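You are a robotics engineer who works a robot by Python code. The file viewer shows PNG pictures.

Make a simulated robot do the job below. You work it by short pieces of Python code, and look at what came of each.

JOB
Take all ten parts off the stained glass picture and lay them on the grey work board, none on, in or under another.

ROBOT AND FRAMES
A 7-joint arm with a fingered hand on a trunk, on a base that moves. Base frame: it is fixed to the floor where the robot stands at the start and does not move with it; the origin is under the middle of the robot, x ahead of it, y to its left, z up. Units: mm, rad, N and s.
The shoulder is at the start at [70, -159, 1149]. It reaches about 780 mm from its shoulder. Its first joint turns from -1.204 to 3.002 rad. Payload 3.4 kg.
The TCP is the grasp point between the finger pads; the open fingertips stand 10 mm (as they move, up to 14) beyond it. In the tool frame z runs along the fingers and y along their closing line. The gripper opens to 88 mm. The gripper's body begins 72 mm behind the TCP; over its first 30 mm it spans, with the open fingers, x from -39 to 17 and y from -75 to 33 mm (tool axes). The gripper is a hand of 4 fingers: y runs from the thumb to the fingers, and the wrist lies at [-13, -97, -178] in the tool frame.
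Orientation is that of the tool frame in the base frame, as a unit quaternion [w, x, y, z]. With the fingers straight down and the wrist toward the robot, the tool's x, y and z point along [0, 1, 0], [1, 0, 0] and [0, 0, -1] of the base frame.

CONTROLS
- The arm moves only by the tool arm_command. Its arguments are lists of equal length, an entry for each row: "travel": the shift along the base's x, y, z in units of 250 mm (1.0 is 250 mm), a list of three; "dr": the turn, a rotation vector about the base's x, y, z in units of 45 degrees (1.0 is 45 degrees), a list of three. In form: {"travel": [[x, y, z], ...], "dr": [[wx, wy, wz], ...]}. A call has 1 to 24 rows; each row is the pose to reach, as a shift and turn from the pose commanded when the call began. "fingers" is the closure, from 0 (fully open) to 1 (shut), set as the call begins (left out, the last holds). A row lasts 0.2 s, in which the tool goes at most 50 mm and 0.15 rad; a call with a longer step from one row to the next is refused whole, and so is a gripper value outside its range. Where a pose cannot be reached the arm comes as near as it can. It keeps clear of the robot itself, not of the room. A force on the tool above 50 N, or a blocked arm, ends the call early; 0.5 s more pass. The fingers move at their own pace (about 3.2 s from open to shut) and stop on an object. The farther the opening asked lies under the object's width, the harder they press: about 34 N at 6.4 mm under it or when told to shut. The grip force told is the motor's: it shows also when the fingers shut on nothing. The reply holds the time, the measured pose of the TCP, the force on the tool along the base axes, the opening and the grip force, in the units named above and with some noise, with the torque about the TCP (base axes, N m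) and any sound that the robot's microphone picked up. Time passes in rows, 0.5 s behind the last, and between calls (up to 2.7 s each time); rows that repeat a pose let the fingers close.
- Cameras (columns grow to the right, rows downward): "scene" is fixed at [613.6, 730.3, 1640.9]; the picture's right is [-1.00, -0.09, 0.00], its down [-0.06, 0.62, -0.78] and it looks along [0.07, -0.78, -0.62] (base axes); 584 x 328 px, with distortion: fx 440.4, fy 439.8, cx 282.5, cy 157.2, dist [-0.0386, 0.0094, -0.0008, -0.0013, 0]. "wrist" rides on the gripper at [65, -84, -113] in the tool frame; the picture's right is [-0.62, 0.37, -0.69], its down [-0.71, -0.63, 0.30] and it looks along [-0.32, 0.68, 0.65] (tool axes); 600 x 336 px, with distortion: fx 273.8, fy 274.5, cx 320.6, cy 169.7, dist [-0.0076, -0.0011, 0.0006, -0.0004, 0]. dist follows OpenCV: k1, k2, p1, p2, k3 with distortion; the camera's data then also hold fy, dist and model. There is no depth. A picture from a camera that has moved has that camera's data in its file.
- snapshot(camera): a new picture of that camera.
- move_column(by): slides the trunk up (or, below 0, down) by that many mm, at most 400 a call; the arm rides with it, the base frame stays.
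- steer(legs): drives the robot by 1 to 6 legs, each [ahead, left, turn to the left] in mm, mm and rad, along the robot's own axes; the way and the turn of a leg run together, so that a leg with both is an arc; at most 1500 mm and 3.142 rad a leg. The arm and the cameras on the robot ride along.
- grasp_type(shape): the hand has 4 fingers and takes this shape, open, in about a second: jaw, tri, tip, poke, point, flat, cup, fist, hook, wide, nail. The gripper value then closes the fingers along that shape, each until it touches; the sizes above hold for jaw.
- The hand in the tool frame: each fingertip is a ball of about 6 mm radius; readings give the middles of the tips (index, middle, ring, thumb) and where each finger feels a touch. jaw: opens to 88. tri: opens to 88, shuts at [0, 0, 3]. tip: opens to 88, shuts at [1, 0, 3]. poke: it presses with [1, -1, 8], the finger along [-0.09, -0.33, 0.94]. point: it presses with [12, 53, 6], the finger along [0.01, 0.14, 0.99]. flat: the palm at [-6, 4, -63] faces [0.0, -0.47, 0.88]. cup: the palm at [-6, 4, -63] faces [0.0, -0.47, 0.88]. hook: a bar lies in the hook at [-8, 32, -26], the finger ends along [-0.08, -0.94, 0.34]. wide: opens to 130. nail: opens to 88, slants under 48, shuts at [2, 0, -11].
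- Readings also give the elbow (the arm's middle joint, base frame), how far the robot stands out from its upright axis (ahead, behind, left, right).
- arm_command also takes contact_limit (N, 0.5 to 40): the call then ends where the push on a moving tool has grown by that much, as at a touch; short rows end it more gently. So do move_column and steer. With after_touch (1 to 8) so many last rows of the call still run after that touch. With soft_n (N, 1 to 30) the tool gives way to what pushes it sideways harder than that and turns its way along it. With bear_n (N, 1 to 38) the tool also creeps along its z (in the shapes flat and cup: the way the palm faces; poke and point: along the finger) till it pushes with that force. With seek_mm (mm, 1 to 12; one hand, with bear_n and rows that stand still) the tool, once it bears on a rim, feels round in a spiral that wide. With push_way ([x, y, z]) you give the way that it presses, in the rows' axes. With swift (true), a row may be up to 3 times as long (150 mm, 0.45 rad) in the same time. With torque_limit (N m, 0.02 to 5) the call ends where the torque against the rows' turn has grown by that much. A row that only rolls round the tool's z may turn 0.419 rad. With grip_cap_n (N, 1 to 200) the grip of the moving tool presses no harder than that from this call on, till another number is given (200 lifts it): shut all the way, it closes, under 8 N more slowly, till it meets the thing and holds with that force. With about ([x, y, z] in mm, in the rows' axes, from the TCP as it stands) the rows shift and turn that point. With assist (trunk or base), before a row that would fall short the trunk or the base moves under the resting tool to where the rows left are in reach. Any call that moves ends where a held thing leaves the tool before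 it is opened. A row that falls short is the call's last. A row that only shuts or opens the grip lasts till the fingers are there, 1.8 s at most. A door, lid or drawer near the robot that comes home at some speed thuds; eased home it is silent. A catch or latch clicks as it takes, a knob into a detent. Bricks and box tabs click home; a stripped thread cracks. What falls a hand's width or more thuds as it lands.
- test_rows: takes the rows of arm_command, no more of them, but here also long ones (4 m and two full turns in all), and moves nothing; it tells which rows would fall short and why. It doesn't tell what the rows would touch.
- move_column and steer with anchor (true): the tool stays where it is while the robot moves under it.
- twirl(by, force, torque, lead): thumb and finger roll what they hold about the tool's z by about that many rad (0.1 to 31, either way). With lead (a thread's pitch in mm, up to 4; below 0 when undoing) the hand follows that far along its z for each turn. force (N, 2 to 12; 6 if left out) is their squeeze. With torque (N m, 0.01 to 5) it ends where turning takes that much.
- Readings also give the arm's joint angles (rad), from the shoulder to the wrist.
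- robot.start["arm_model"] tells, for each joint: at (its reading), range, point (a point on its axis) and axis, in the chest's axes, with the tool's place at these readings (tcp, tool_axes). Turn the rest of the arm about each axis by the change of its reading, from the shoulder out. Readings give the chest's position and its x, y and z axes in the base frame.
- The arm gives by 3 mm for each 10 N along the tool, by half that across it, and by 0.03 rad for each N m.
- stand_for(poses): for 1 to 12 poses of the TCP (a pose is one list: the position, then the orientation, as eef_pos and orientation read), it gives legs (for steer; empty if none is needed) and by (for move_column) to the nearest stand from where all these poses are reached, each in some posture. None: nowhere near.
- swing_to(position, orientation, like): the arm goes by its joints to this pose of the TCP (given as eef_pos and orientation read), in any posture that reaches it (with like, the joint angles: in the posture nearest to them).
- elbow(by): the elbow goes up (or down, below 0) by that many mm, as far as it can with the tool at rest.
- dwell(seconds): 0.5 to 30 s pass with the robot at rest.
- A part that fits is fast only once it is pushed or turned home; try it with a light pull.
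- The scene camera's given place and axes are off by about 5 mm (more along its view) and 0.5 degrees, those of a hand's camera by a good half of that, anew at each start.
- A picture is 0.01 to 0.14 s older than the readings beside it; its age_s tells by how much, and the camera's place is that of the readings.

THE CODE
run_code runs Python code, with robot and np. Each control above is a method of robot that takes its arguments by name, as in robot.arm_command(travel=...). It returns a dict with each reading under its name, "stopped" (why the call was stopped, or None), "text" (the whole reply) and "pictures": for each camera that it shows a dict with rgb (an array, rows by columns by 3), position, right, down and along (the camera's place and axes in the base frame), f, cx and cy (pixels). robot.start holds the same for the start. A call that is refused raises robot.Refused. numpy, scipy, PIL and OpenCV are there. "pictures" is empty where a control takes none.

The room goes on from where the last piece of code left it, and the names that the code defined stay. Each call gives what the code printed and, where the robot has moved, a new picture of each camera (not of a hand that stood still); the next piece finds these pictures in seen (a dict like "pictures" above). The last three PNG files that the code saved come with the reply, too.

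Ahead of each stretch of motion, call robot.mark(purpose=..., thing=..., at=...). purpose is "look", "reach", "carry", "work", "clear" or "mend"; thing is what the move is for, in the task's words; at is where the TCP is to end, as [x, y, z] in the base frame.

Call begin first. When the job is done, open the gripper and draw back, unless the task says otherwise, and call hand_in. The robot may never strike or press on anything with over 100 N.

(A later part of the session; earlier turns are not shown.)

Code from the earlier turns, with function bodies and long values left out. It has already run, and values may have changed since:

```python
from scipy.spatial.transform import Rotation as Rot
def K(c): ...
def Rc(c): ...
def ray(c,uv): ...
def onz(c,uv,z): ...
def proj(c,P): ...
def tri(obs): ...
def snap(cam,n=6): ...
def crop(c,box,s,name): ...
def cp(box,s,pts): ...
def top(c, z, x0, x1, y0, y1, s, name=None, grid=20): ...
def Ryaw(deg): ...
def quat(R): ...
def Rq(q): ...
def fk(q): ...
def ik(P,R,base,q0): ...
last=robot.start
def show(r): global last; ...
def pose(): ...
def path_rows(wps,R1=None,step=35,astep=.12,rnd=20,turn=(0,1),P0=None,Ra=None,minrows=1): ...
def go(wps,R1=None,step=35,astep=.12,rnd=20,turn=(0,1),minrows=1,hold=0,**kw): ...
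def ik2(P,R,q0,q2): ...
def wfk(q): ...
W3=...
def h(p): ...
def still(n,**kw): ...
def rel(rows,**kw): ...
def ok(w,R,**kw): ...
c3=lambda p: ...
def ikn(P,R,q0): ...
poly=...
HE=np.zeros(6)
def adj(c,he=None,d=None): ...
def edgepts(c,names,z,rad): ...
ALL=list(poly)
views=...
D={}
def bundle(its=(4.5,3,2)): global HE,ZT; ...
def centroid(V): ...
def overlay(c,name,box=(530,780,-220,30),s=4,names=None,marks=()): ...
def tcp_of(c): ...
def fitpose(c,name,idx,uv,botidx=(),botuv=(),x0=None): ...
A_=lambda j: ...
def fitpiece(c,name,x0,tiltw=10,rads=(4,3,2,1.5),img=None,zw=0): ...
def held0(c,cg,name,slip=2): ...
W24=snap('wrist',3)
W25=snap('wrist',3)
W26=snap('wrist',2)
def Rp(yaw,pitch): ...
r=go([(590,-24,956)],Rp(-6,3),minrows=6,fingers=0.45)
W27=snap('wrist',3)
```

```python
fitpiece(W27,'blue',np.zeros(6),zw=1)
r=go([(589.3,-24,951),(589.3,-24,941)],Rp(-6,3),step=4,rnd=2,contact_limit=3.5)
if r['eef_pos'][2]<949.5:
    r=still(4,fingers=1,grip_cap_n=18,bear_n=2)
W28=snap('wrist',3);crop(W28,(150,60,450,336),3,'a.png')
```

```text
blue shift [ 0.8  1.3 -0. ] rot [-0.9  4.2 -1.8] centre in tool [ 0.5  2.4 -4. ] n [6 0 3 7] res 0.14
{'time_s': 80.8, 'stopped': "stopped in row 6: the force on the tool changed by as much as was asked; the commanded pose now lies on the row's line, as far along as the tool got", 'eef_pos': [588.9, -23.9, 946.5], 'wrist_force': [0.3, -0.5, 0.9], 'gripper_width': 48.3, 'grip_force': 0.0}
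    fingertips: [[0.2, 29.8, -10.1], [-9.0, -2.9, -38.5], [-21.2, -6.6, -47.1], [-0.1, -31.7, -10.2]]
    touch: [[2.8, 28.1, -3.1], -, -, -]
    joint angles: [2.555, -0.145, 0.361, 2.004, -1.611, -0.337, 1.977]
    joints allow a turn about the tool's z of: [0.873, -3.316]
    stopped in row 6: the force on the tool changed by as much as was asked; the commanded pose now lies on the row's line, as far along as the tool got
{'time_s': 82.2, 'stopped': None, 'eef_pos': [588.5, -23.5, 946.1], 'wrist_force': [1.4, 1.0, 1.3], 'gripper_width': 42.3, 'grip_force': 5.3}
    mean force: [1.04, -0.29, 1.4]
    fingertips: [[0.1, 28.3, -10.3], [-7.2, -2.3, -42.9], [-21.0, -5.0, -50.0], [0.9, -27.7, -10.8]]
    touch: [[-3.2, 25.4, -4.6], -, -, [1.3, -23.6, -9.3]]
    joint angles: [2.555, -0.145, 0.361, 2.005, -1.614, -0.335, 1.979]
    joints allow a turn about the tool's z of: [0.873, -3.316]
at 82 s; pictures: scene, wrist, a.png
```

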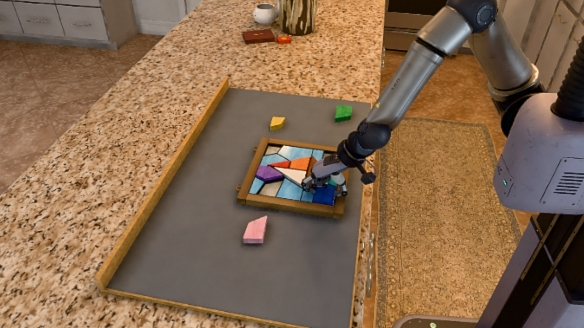

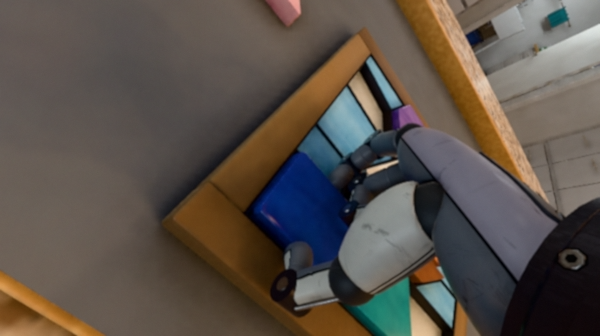

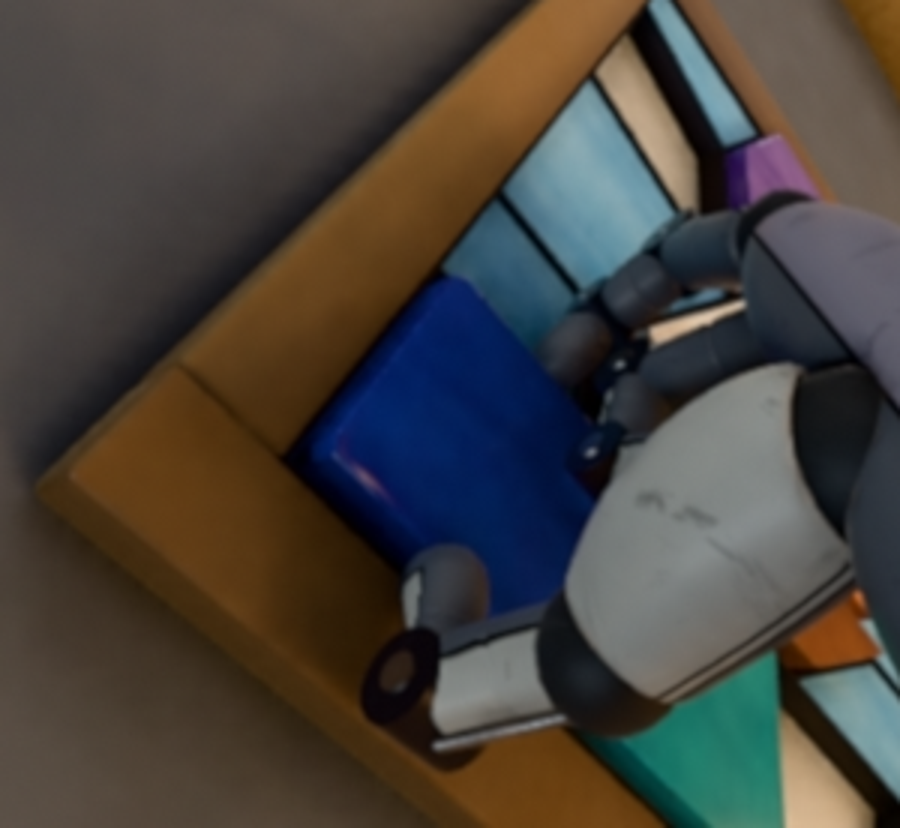

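```python
r=rel([(0,0,1),(0,0,1.7),(0,0,1.7),(0,0,1.7)],fingers=1,grip_cap_n=18)
W29=snap('wrist',3);crop(W29,(150,60,450,336),3,'a.png')
```

```text
{'time_s': 83.1, 'stopped': None, 'eef_pos': [588.7, -23.7, 946.6], 'wrist_force': [0.7, 0.7, 1.0], 'gripper_width': 42.2, 'grip_force': 5.0}
    mean force: [0.39, 0.25, 0.69]
    fingertips: [[-0.1, 27.2, -11.0], [-7.2, -2.3, -42.9], [-21.0, -5.0, -50.0], [0.9, -27.7, -10.8]]
    touch: [[-2.7, 23.3, -6.0], -, -, [1.4, -23.2, -8.8]]
    joint angles: [2.555, -0.143, 0.36, 2.004, -1.607, -0.335, 1.97]
    joints allow a turn about the tool's z of: [0.873, -3.316]
at 83 s; pictures: scene, wrist, a.png
```

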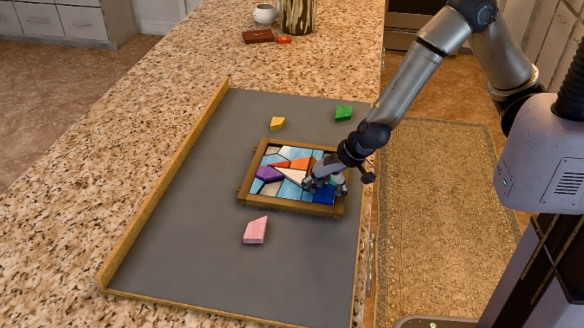

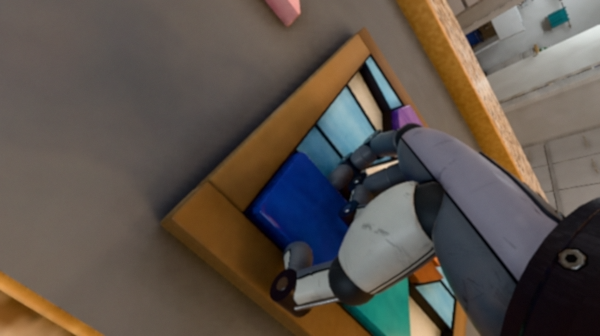

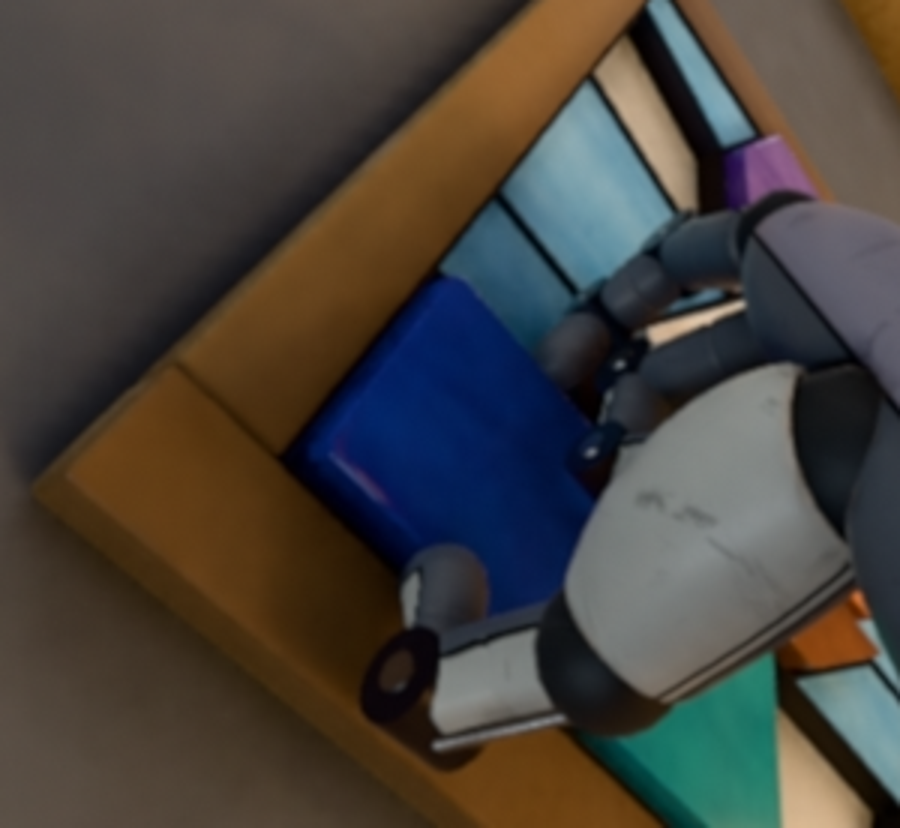

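```python
robot.mark(purpose='carry',thing='blue part',at=[595,120,939])
r=rel([(0,0,3),(0,0,7),(0,0,11)])
W30=snap('wrist',3);crop(W30,(150,60,450,336),3,'a.png')
```

```text
{'time_s': 84.3, 'stopped': None, 'eef_pos': [589.5, -23.6, 956.7], 'wrist_force': [0.0, 0.3, -1.3], 'gripper_width': 39.3, 'grip_force': 11.7}
    fingertips: [[1.0, 25.1, -9.2], [-6.9, -2.6, -45.3], [-20.9, -5.7, -51.4], [0.8, -26.4, -11.2]]
    touch: [[-1.5, 22.2, -8.7], -, -, [-2.7, -24.1, -3.5]]
    joint angles: [2.578, -0.119, 0.375, 2.007, -1.538, -0.354, 1.89]
    joints allow a turn about the tool's z of: [0.873, -3.316]
at 84 s; pictures: scene, wrist, a.png
```

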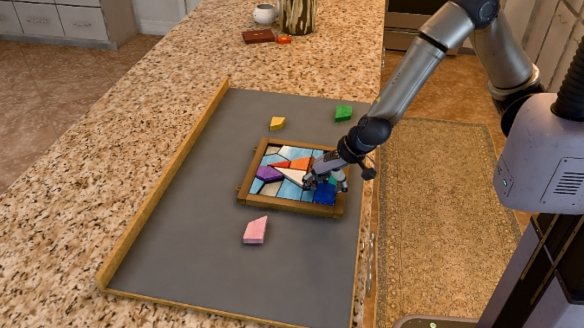

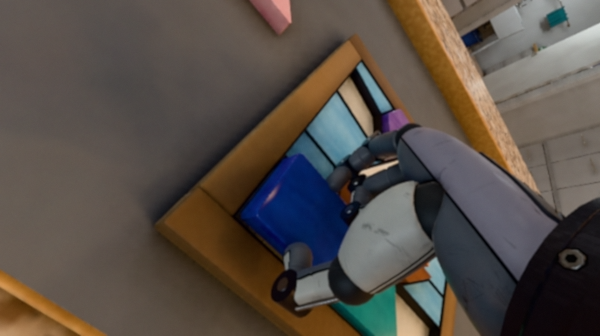

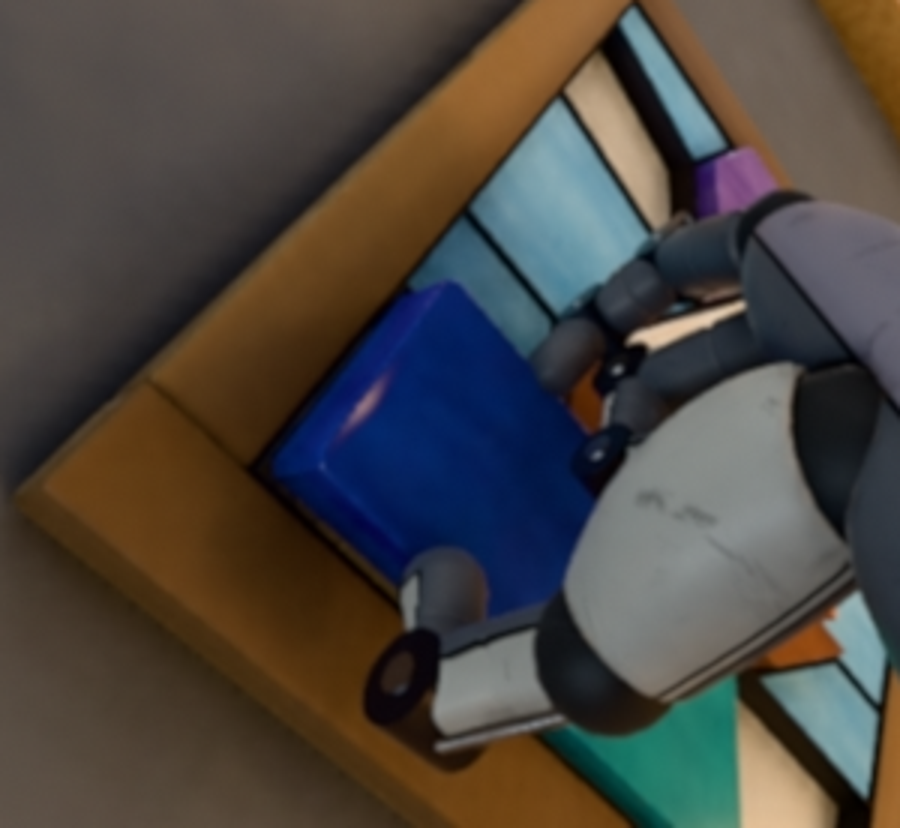

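```python
w=[(589.5,-23.6,972),(588,110,972),(588,110,947)]
if ok(w+[(588,110,935)],Rp(-6,3),rnd=14):
    robot.mark(purpose='carry',thing='blue part',at=[588,110,939])
    r=go(w,Rp(-6,3),rnd=14,step=26)
    if not r['stopped']:
        r=go([(588,110,928)],Rp(-6,3),step=4,contact_limit=3.5)
    W31=snap('wrist',3)
    crop(W31,(150,60,450,336),3,'a.png')
    S1=snap('scene',6);crop(S1,(260,170,380,280),8,'c.png')
```

```text
{'time_s': 86.7, 'stopped': None, 'eef_pos': [587.9, 111.2, 946.2], 'wrist_force': [0.9, 0.3, -1.0], 'gripper_width': 39.2, 'grip_force': 17.8}
    fingertips: [[1.0, 25.1, -9.2], [-6.9, -3.3, -49.2], [-21.0, -3.2, -54.7], [0.5, -26.8, -10.1]]
    touch: [[-1.9, 21.9, -7.1], -, -, [-1.3, -22.9, -2.9]]
    joint angles: [2.346, -0.225, 0.712, 1.684, -1.41, -0.726, 1.831]
    joints allow a turn about the tool's z of: [0.175, -2.793]
{'time_s': 88.0, 'stopped': "stopped in row 4: the force on the tool changed by as much as was asked; the commanded pose now lies on the row's line, as far along as the tool got", 'eef_pos': [588.6, 110.1, 941.4], 'wrist_force': [0.6, -0.2, -0.4], 'gripper_width': 39.5, 'grip_force': 17.9}
    fingertips: [[0.6, 25.7, -10.3], [-6.9, -3.3, -49.2], [-21.0, -3.2, -54.7], [0.5, -26.8, -10.1]]
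    touch: [[-1.5, 22.0, -6.7], -, -, [-2.3, -23.4, -4.1]]
    joint angles: [2.339, -0.234, 0.702, 1.684, -1.419, -0.714, 1.845]
    joints allow a turn about the tool's z of: [0.175, -2.793]
    stopped in row 4: the force on the tool changed by as much as was asked; the commanded pose now lies on the row's line, as far along as the tool got
at 88 s; pictures: scene, wrist, a.png, c.png
```

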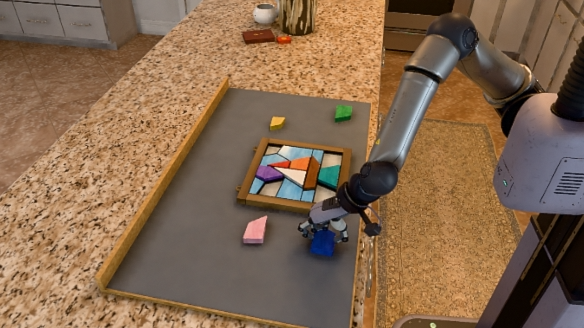

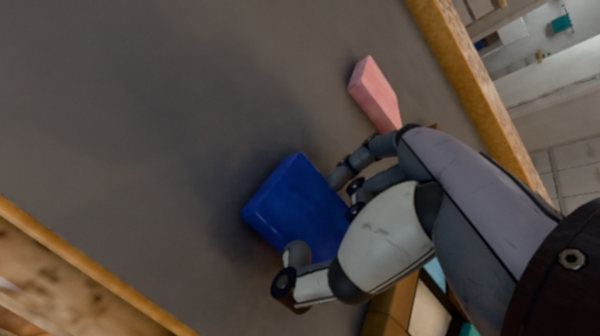

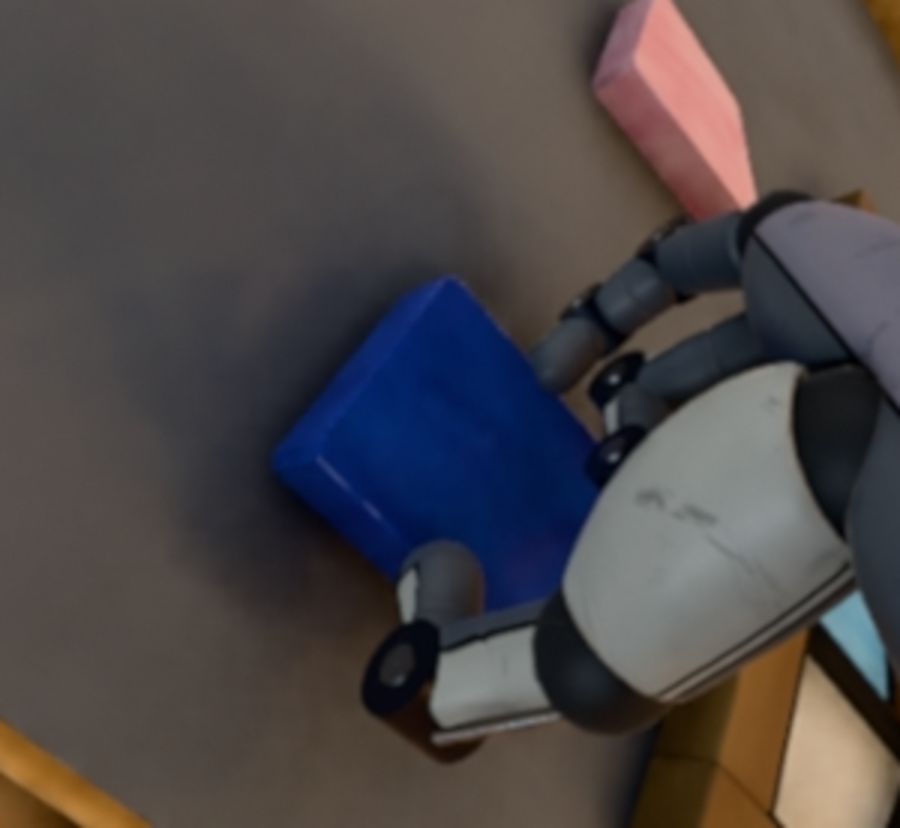

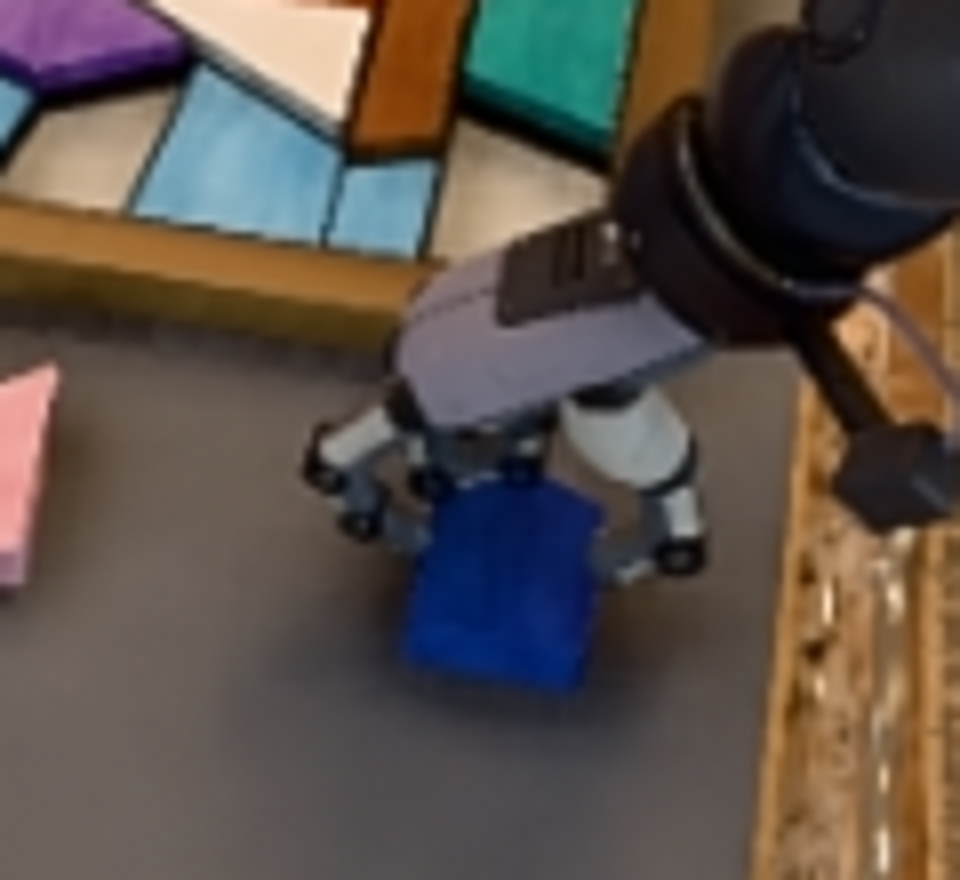

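```python
w=[(588,110,992),(735,-70,998),(747,-87.5,985)]
print(ok(w,Rp(76,3),rnd=30,turn=(.15,1)))
print(ok(w+[(747,-87.5,944),(747,-87.5,975)],Rp(76,3),rnd=10,turn=(.15,.7)))
for g in ([2.1,-.1,-.2,1.1,-2.1,1.,1.4],[2.1,.3,.5,1.1,.2,-.9,-1.2]):
    q,e=ikn((747,-87.5,985),Rp(76,3),np.array(g));print(q.round(2),e)
```

```text
True
True
[ 1.85 -0.05 -0.29  0.51 -2.23  1.32  1.57] 0.002774471830027614
[ 1.83  0.15  0.46  0.5   0.1  -1.23 -1.4 ] 0.0027651927696219812
at 88 s; pictures: scene, wrist
```

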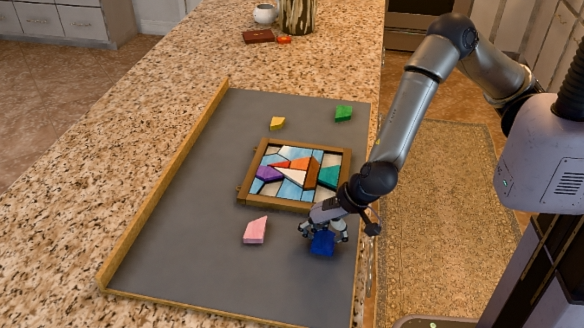

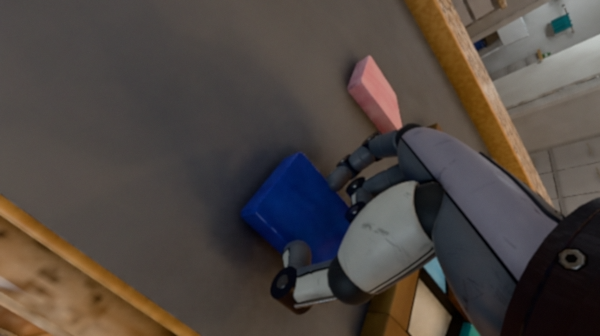

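```python
print(last['chest position'],last['robot x, y, heading'])
b0=np.r_[last['chest position'],last['robot x, y, heading'][2]]
for db in ([0,0,0,0],[40,0,0,0],[30,-50,0,0],[40,-30,0,0]):
    base=b0+db;print(db)
    for p,a in (((747,-87.5,945),76),((726,-111,945),98),((692,-92,945),68),((655,-124,945),-6),((582,-89,945),-6),((582,-89,980),-6),((670,110,945),76),((660,200,945),76),((650,-300,945),-6),((550,-285,945),-6)):
        q,e=ikn(p,Rp(a,3),np.array([2.1,-.1,-.2,1.1,-2.1,1.,1.4] if a>30 else [2.5,.3,.2,2.,-1.7,-.4,1.8]));print(p,a,q.round(2),round(e,1))
base=b0
```

```text
[100.6, -0.1, 1149.5] [103.4, -0.0, 0.001]
[0, 0, 0, 0]
(747, -87.5, 945) 76 [ 1.78 -0.04 -0.29  0.51 -2.22  1.26  1.53] 0.0
(726, -111, 945) 98 [ 1.63  0.04 -0.29  0.2  -2.28  1.57  1.3 ] 4.7
(692, -92, 945) 68 [ 2.14 -0.1  -0.21  1.22 -2.12  0.97  1.32] 0.0
(655, -124, 945) -6 [ 2.4   0.25  0.29  1.81 -1.6  -0.4   1.51] 0.0
(582, -89, 945) -6 [ 2.52  0.22  0.35  2.12 -1.9  -0.49  1.95] 0.0
(582, -89, 980) -6 [ 2.63  0.21  0.34  2.12 -1.67 -0.46  1.74] 0.0
(670, 110, 945) 76 [ 2.11 -0.4   0.02  1.06 -2.21  0.86  1.62] 0.0
(660, 200, 945) 76 [ 1.95 -0.4   0.37  0.78 -2.8   0.78  2.08] 0.0
(650, -300, 945) -6 [ 2.46  0.77  0.17  1.71 -1.47 -0.42  0.83] 0.0
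(550, -285, 945) -6 [ 2.79  0.61 -0.22  2.16 -2.1  -0.23  1.56] 0.0
[40, 0, 0, 0]
(747, -87.5, 945) 76 [ 2.03 -0.09 -0.23  1.01 -2.19  1.1   1.32] 0.0
(726, -111, 945) 98 [ 1.97 -0.03 -0.23  0.88 -2.32  1.35  1.06] 0.0
(692, -92, 945) 68 [ 2.27 -0.1  -0.17  1.48 -2.08  0.89  1.2 ] 0.0
(655, -124, 945) -6 [ 2.49  0.24  0.25  2.   -1.82 -0.39  1.77] 0.0
(582, -89, 945) -6 [ 2.56  0.3   0.39  2.28 -2.02 -0.59  2.06] 0.0
(582, -89, 980) -6 [ 2.71  0.24  0.36  2.28 -1.79 -0.5   1.9 ] 0.0
(670, 110, 945) 76 [ 2.26 -0.4   0.11  1.33 -2.13  0.75  1.5 ] 0.0
(660, 200, 945) 76 [ 2.14 -0.4   0.4   1.11 -2.64  0.62  1.97] 0.0
(650, -300, 945) -6 [ 2.61  0.67 -0.05  1.89 -1.57 -0.27  1.01] 0.0
(550, -285, 945) -6 [ 2.94  0.68 -0.33  2.31 -2.23 -0.3   1.61] 0.0
[30, -50, 0, 0]
(747, -87.5, 945) 76 [ 1.99 -0.17 -0.21  0.91 -2.17  1.09  1.43] 0.0
(726, -111, 945) 98 [ 1.92 -0.11 -0.21  0.78 -2.29  1.35  1.16] 0.0
(692, -92, 945) 68 [ 2.24 -0.19 -0.13  1.42 -2.05  0.86  1.29] 0.0
(655, -124, 945) -6 [ 2.44  0.13  0.35  1.92 -1.68 -0.43  1.76] 0.0
(582, -89, 945) -6 [ 2.53  0.12  0.48  2.18 -1.87 -0.57  2.09] 0.0
(582, -89, 980) -6 [ 2.65  0.11  0.48  2.18 -1.65 -0.53  1.91] 0.0
(670, 110, 945) 76 [ 2.15 -0.4   0.24  1.12 -2.4   0.71  1.77] 0.0
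(660, 200, 945) 76 [ 2.01 -0.4   0.52  0.93 -2.86  0.62  2.12] 16.0
(650, -300, 945) -6 [ 2.55  0.4  -0.05  1.92 -1.68 -0.15  1.37] 0.0
(550, -285, 945) -6 [ 2.83  0.65 -0.11  2.35 -2.22 -0.43  1.74] 0.0
[40, -30, 0, 0]
(747, -87.5, 945) 76 [ 2.03 -0.14 -0.21  1.01 -2.17  1.07  1.36] 0.0
(726, -111, 945) 98 [ 1.98 -0.08 -0.2   0.9  -2.3   1.32  1.1 ] 0.0
(692, -92, 945) 68 [ 2.27 -0.15 -0.13  1.48 -2.05  0.86  1.23] 0.0
(655, -124, 945) -6 [ 2.47  0.18  0.31  1.98 -1.77 -0.42  1.8 ] 0.0
(582, -89, 945) -6 [ 2.55  0.2   0.45  2.25 -1.95 -0.6   2.11] 0.0
(582, -89, 980) -6 [ 2.69  0.17  0.44  2.25 -1.73 -0.52  1.93] 0.0
(670, 110, 945) 76 [ 2.22 -0.4   0.2   1.25 -2.26  0.7   1.64] 0.0
(660, 200, 945) 76 [ 2.06 -0.4   0.5   1.   -2.86  0.62  2.14] 3.3
(650, -300, 945) -6 [ 2.57  0.34 -0.17  1.94 -1.87 -0.03  1.58] 0.0
(550, -285, 945) -6 [ 2.9   0.68 -0.22  2.36 -2.24 -0.39  1.7 ] 0.0
at 88 s; pictures: none, as the robot has not moved
```

```python
robot.mark(purpose='clear',thing='blue part',at=[600,95,992])
still(1,fingers=0.42)
go([(588.5,110,975),(598,98,992)],Rp(-6,3))
robot.mark(purpose='reach',thing='purple part',at=[747,-87.5,980])
show(robot.steer(legs=[[40,0,0]]));print(last['robot x, y, heading'])
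base=np.r_[last['chest position'],last['robot x, y, heading'][2]]
w=[(738,-75,996),(747,-87.5,980)]
if ok(w,Rp(76,3)):
    go(w,Rp(76,3),fingers=0.46)
    W32=snap('wrist',6)
    crop(W32,(0,0,600,336),2,'a.png');overlay(adj(W32),'b.png',(640,800,-180,-20),6)
```

```text
{'time_s': 89.5, 'stopped': None, 'eef_pos': [588.3, 109.6, 942.4], 'wrist_force': [-0.7, 0.3, -0.3], 'gripper_width': 50.6, 'grip_force': 0.1}
    mean force: [-0.19, 0.01, -0.13]
    fingertips: [[-0.3, 30.9, -9.3], [-7.2, -2.8, -40.3], [-21.3, -6.5, -47.0], [-0.1, -32.0, -9.9]]
    joint angles: [2.339, -0.234, 0.702, 1.684, -1.419, -0.714, 1.845]
    joints allow a turn about the tool's z of: [0.175, -2.793]
{'time_s': 90.6, 'stopped': None, 'eef_pos': [596.8, 97.7, 990.9], 'wrist_force': [0.1, 0.1, -0.9], 'gripper_width': 50.6, 'grip_force': 0.1}
    fingertips: [[-0.3, 30.9, -9.3], [-7.2, -2.8, -40.3], [-21.3, -6.5, -47.0], [-0.1, -32.0, -9.9]]
    joint angles: [2.409, -0.129, 0.752, 1.679, -1.309, -0.778, 1.665]
    joints allow a turn about the tool's z of: [0.349, -2.793]
{'time_s': 92.2, 'stopped': None, 'eef_pos': [637.2, 97.6, 990.8], 'wrist_force': [-0.5, -0.8, 0.3], 'gripper_width': 50.6, 'grip_force': 0.0}
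    fingertips: [[-0.3, 30.9, -9.3], [-7.2, -2.8, -40.3], [-21.3, -6.5, -47.0], [-0.1, -32.0, -9.9]]
    joint angles: [2.409, -0.131, 0.75, 1.679, -1.309, -0.778, 1.665]
[140.4, -2.7, 0.002]
{'time_s': 96.1, 'stopped': None, 'eef_pos': [747.9, -88.9, 980.4], 'wrist_force': [0.2, -0.6, 0.1], 'gripper_width': 47.3, 'grip_force': 0.1}
    fingertips: [[-0.1, 30.2, -11.5], [-7.1, -3.1, -39.1], [-21.3, -6.5, -47.0], [0.7, -29.7, -10.8]]
    joint angles: [1.765, 0.529, 1.23, 1.023, -0.805, -1.103, -1.025]
    joints allow a turn about the tool's z of: [2.967, -0.349]
at 96 s; pictures: scene, wrist, a.png, b.png
```

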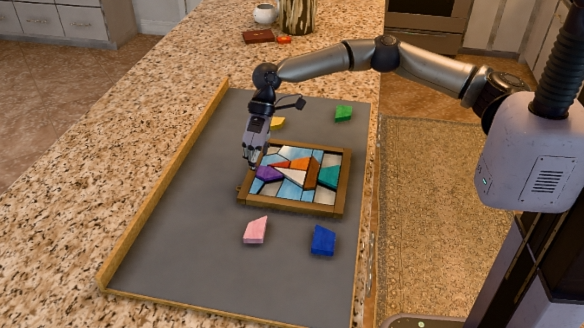

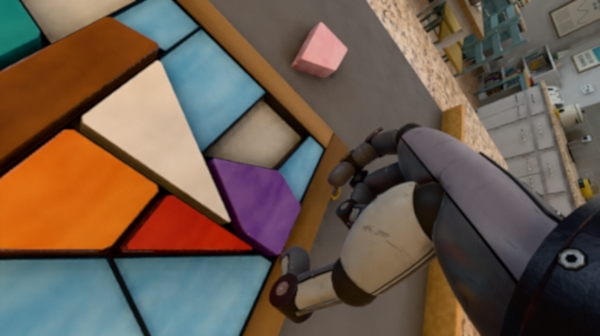

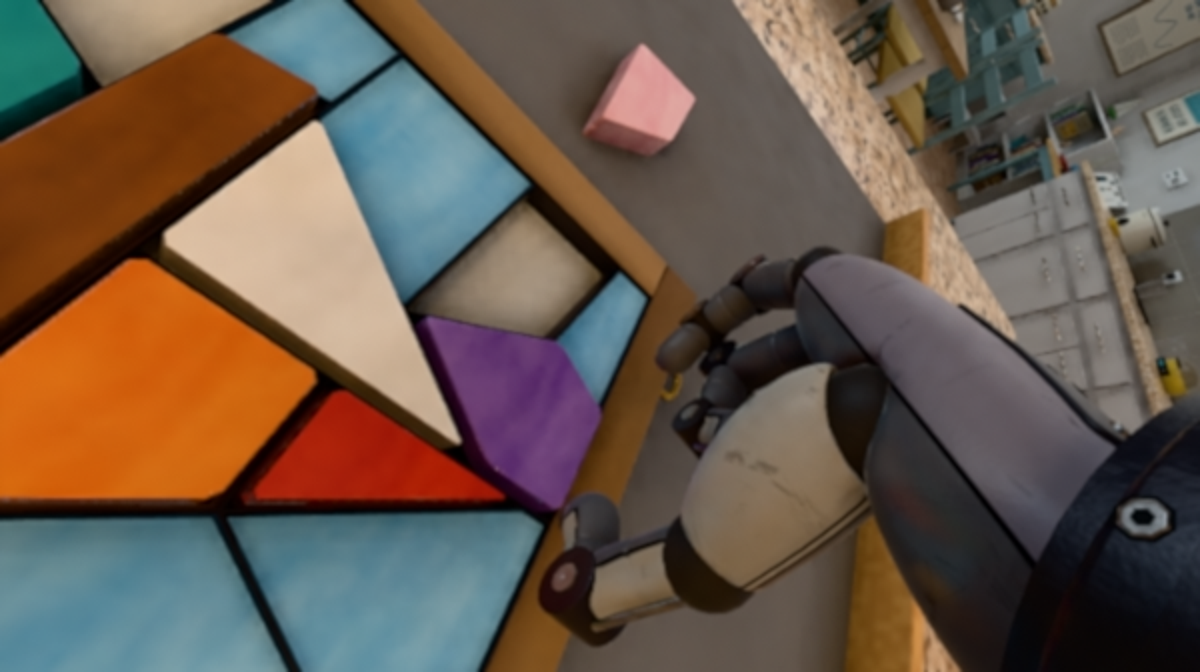

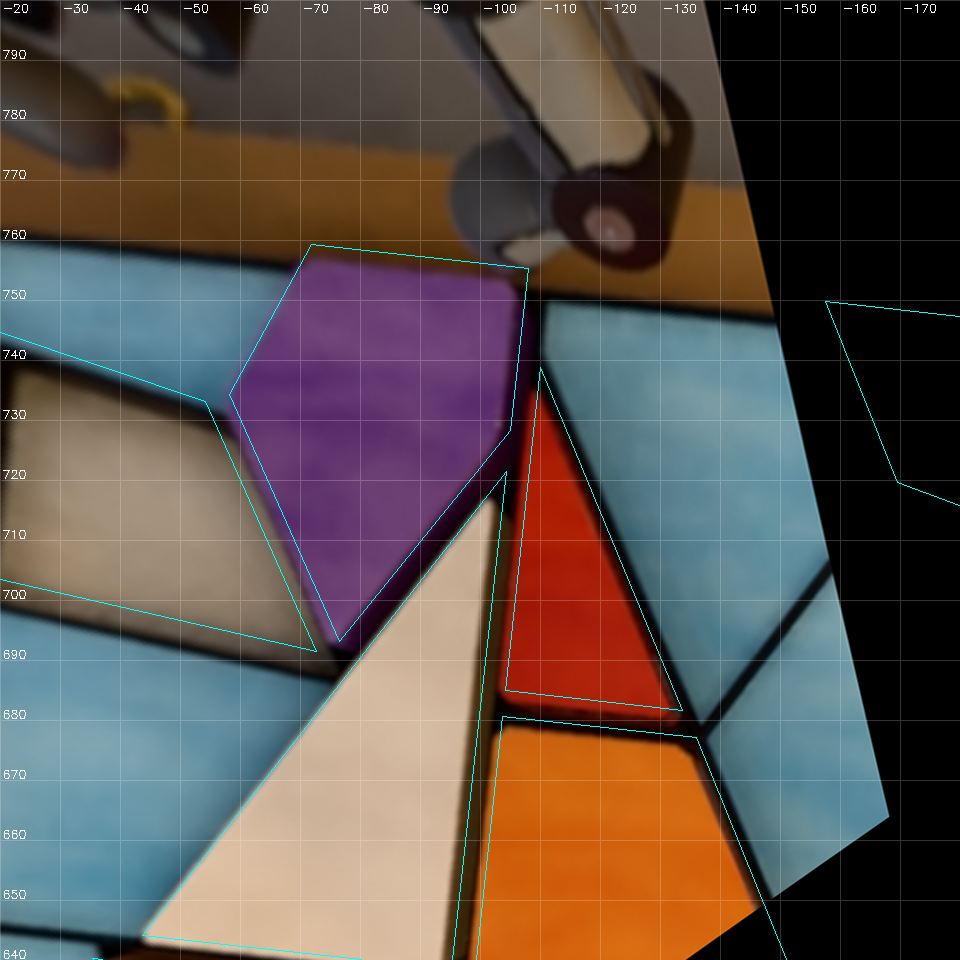

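```python
views[7][1]=['purple','white','teal','blue'];views.append([W32,['purple','white','red','orange','brown']])
bundle((3,2,1.5))
for n in ALL: print(n,np.round(poly[n],1).tolist(),centroid(poly[n]).round(1))
overlay(adj(W32,HE,D[9]),'b.png',(640,800,-180,-20),6)
print(proj(adj(W3),np.array([[610.5,-161.97,1006.95],[542.43,-152.64,1006.45]])))
```

```text
HE [ 2.6011e+00  1.2710e-01 -3.8160e+00 -1.5000e-03 -3.2000e-03 -2.2000e-03] ZT 957.7 res [(344, 0.1), (387, 0.1), (345, 0.1), (309, 0.1), (146, 0.1), (130, 0.1), (42, 0.09), (24, 0.11), (14, 0.11), (177, 0.1)]
0 [0.2 0.3 0.1] [ 0.0007 -0.0008  0.0006]
1 [-0.4  0.5 -0.7] [ 0.0004  0.0014 -0.0001]
2 [-0.3 -0.8 -0.1] [-0.0012  0.0013 -0.0008]
3 [ 0.2  0.3 -0.1] [0.0012 0.0008 0.0001]
4 [-0.   0.4  0.5] [ 0.0002 -0.0006  0.0001]
5 [-0.2 -0.   0. ] [-0.0003  0.0001  0.0006]
6 [-0.2 -0.3 -0.2] [-0.0002  0.0003 -0.0007]
7 [ 0.6 -0.3  0.4] [-0.0006 -0.001   0.0002]
8 [ 0.1  0.  -0. ] [0. 0. 0.]
9 [ 0.1 -0.1  0.6] [ 0.0007 -0.0002  0.0003]
pink [[746.1, -10.8], [731.8, -54.0], [690.1, -72.4], [705.0, -6.7]] [716.9 -35.6]
purple [[757.8, -71.6], [754.0, -107.7], [726.8, -104.8], [691.7, -76.3], [732.9, -57.9]] [731.  -82.9]
white [[719.9, -104.0], [637.2, -94.9], [642.7, -43.4]] [666.6 -80.7]
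red [[737.5, -109.8], [680.2, -133.6], [683.4, -103.9]] [ 700.4 -115.7]
orange [[679.1, -103.5], [675.7, -135.8], [630.8, -154.0], [636.8, -99.0]] [ 653.7 -123.4]
brown [[639.6, -35.1], [625.5, -161.4], [605.2, -128.9], [614.8, -41.0]] [621.9 -91.9]
teal [[607.5, -70.3], [603.1, -110.1], [555.6, -130.0], [564.2, -47.4]] [579.9 -89.3]
blue [[614.4, 3.3], [608.3, -65.4], [564.7, -42.8], [569.9, 8.5]] [590.4 -24.5]
green [[602.6, -115.0], [593.4, -190.0], [548.8, -185.0], [554.5, -135.2]] [ 576.4 -156. ]
yellow [[748.4, -157.3], [742.9, -206.6], [706.1, -202.3], [718.2, -169.3]] [ 729.8 -184.8]
[[331.44671515 178.77113802]
 [278.39765756 274.48752993]]
at 96 s; pictures: b.png
```

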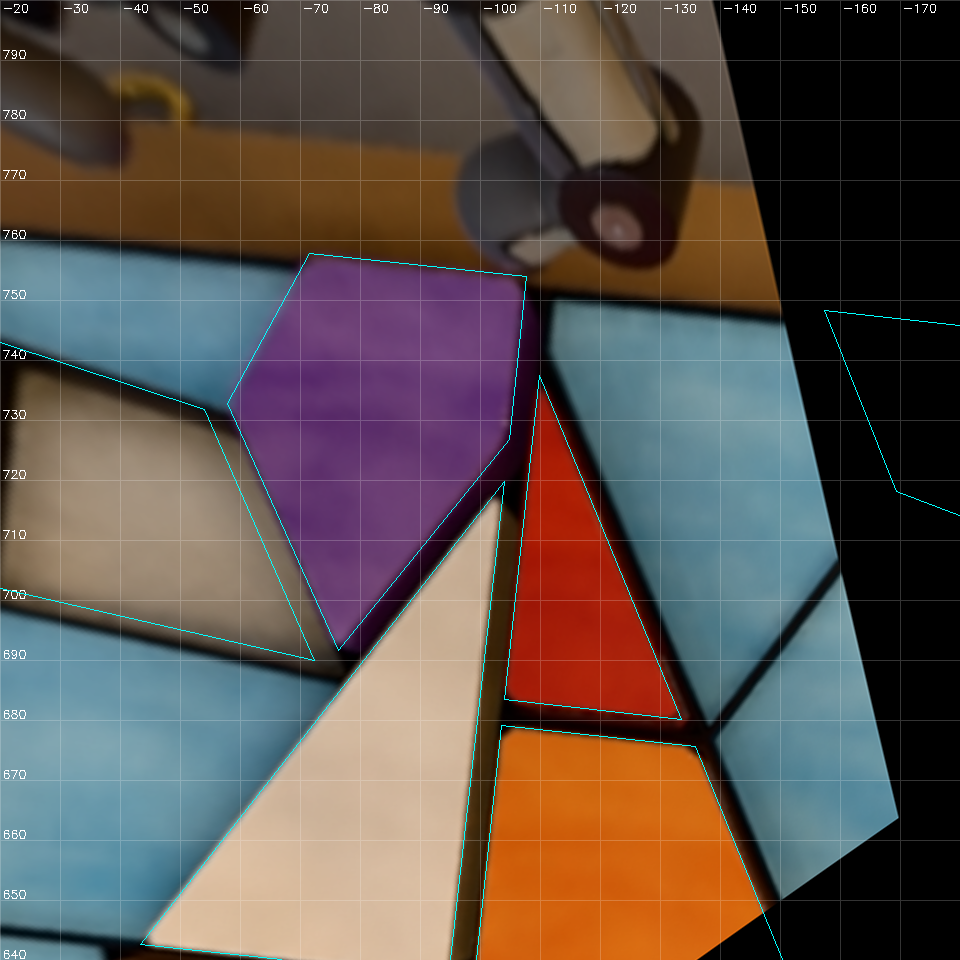

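```python
def tipsw():
    p,R=pose();print('tips',(np.array(last['fingertips'])[[0,3]]@R.T+p).round(1).tolist())
G=(749,-87.3)
robot.mark(purpose='reach',thing='purple part',at=[*G,946])
go([(*G,958)],Rp(76,3),step=14);tipsw()
r=go([(*G,953),(*G,941)],Rp(76,3),step=4,rnd=2,contact_limit=3.5);tipsw()
W33=snap('wrist',3);crop(W33,(150,60,450,336),3,'a.png')
if r['eef_pos'][2]<949.5:
    r=rel([(0,0,0),(0,0,1),(0,0,1.7),(0,0,1.7),(0,0,1.7)],fingers=1,grip_cap_n=25)
    W34=snap('wrist',3);crop(W34,(150,60,450,336),3,'b.png')
```

```text
{'time_s': 97.2, 'stopped': None, 'eef_pos': [749.4, -85.5, 956.7], 'wrist_force': [0.4, 0.7, -0.1], 'gripper_width': 47.3, 'grip_force': 0.1}
    fingertips: [[-0.1, 30.2, -11.5], [-7.1, -3.1, -39.1], [-21.3, -6.5, -47.0], [0.7, -29.7, -10.8]]
    joint angles: [1.703, 0.52, 1.262, 1.005, -0.838, -1.08, -1.035]
    joints allow a turn about the tool's z of: [2.967, -0.349]
tips [[757.0, -55.7, 966.5], [741.6, -113.5, 969.1]]
{'time_s': 99.2, 'stopped': "stopped in row 6: the force on the tool changed by as much as was asked; the commanded pose now lies on the row's line, as far along as the tool got", 'eef_pos': [748.3, -87.5, 945.0], 'wrist_force': [0.7, 0.4, 1.4], 'gripper_width': 46.8, 'grip_force': 0.0}
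    fingertips: [[-0.1, 29.1, -11.4], [-7.1, -3.1, -39.1], [-21.3, -6.5, -47.0], [0.7, -29.7, -10.8]]
    touch: [[3.9, 28.3, -3.7], -, -, -]
    joint angles: [1.681, 0.529, 1.26, 1.007, -0.827, -1.059, -1.058]
    joints allow a turn about the tool's z of: [2.967, -0.349]
    stopped in row 6: the force on the tool changed by as much as was asked; the commanded pose now lies on the row's line, as far along as the tool got
tips [[755.6, -58.9, 955.2], [740.6, -115.7, 957.0]]
{'time_s': 101.5, 'stopped': None, 'eef_pos': [747.2, -88.4, 947.4], 'wrist_force': [-0.2, 0.8, 2.3], 'gripper_width': 32.8, 'grip_force': 24.7}
    mean force: [0.8, 0.91, 1.35]
    fingertips: [[1.1, 20.6, -10.9], [-6.7, -1.8, -49.4], [-20.2, -4.4, -54.7], [1.1, -22.7, -10.9]]
    touch: [[3.6, 18.9, -6.8], -, -, [4.1, -20.1, -5.8]]
    joint angles: [1.684, 0.524, 1.258, 1.002, -0.829, -1.066, -1.061]
    joints allow a turn about the tool's z of: [2.967, -0.349]
at 101 s; pictures: scene, wrist, a.png, b.png
```

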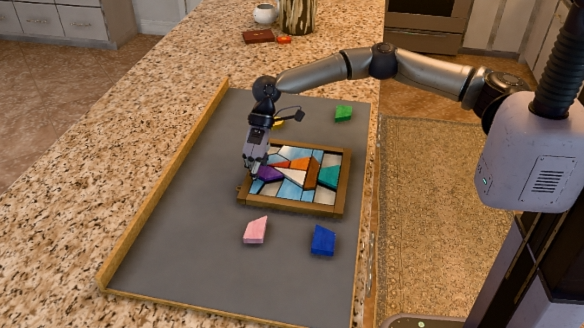

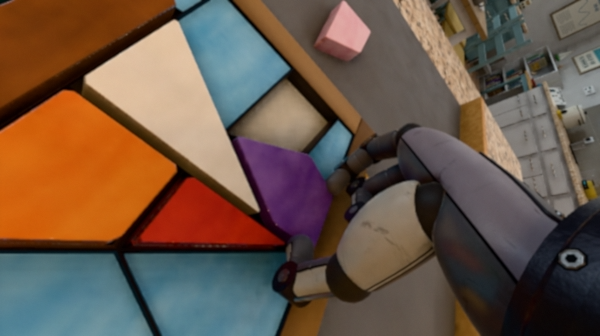

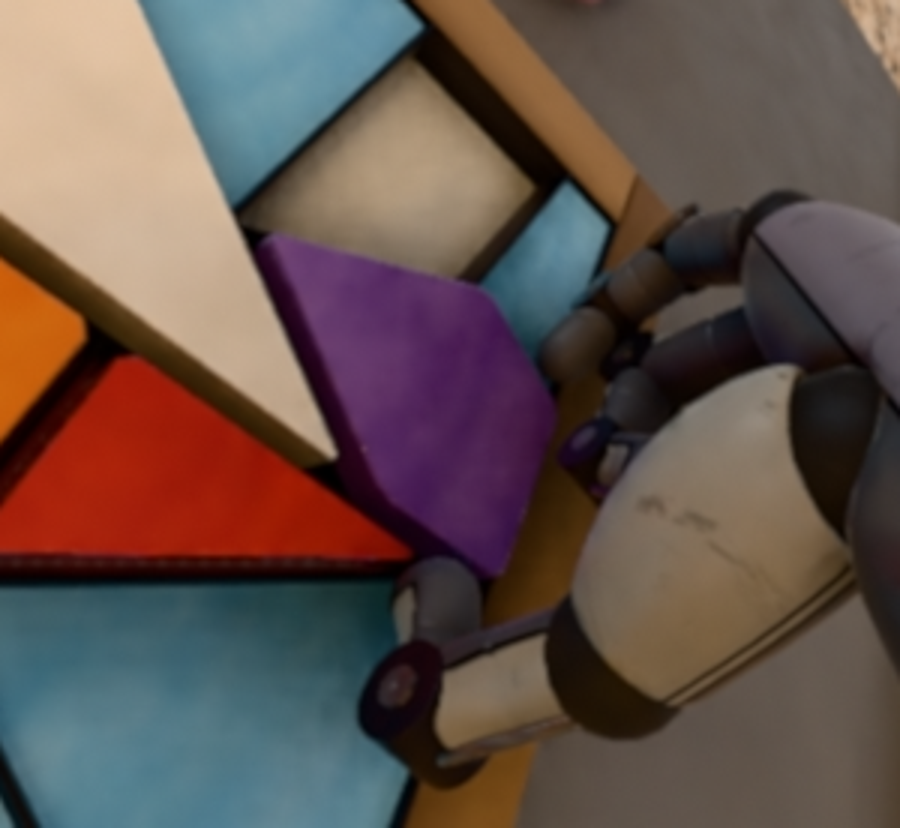

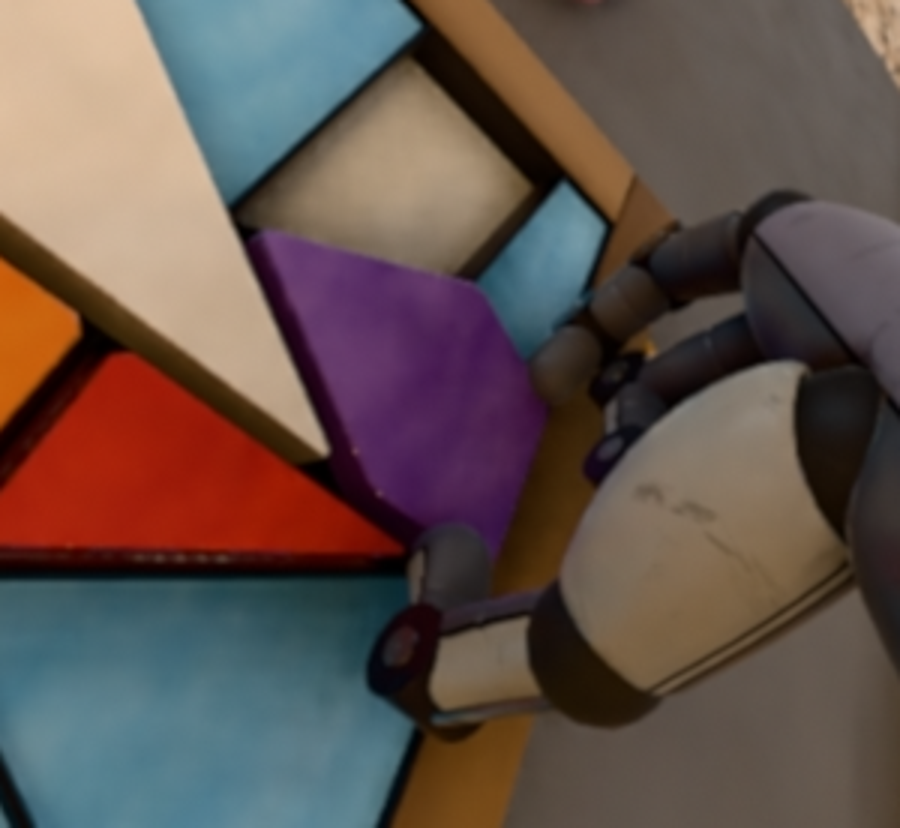

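```python
robot.mark(purpose='carry',thing='purple part',at=[*G,960])
r=rel([(0,0,3),(0,0,8),(0,0,14)])
W35=snap('wrist',3);crop(W35,(150,60,450,336),3,'a.png')
S=snap('scene',4);crop(S,(220,120,340,220),8,'c.png')
```

```text
{'time_s': 102.7, 'stopped': None, 'eef_pos': [749.0, -88.8, 960.1], 'wrist_force': [0.1, -0.3, -1.2], 'gripper_width': 32.4, 'grip_force': 24.9}
    fingertips: [[1.1, 20.6, -10.9], [-6.7, -1.8, -49.4], [-20.2, -4.4, -54.7], [1.1, -22.7, -10.9]]
    touch: [[3.6, 19.7, -6.3], -, -, [3.7, -19.7, -5.9]]
    joint angles: [1.712, 0.525, 1.257, 1.007, -0.824, -1.087, -1.049]
    joints allow a turn about the tool's z of: [2.967, -0.349]
at 103 s; pictures: scene, wrist, a.png, c.png
```

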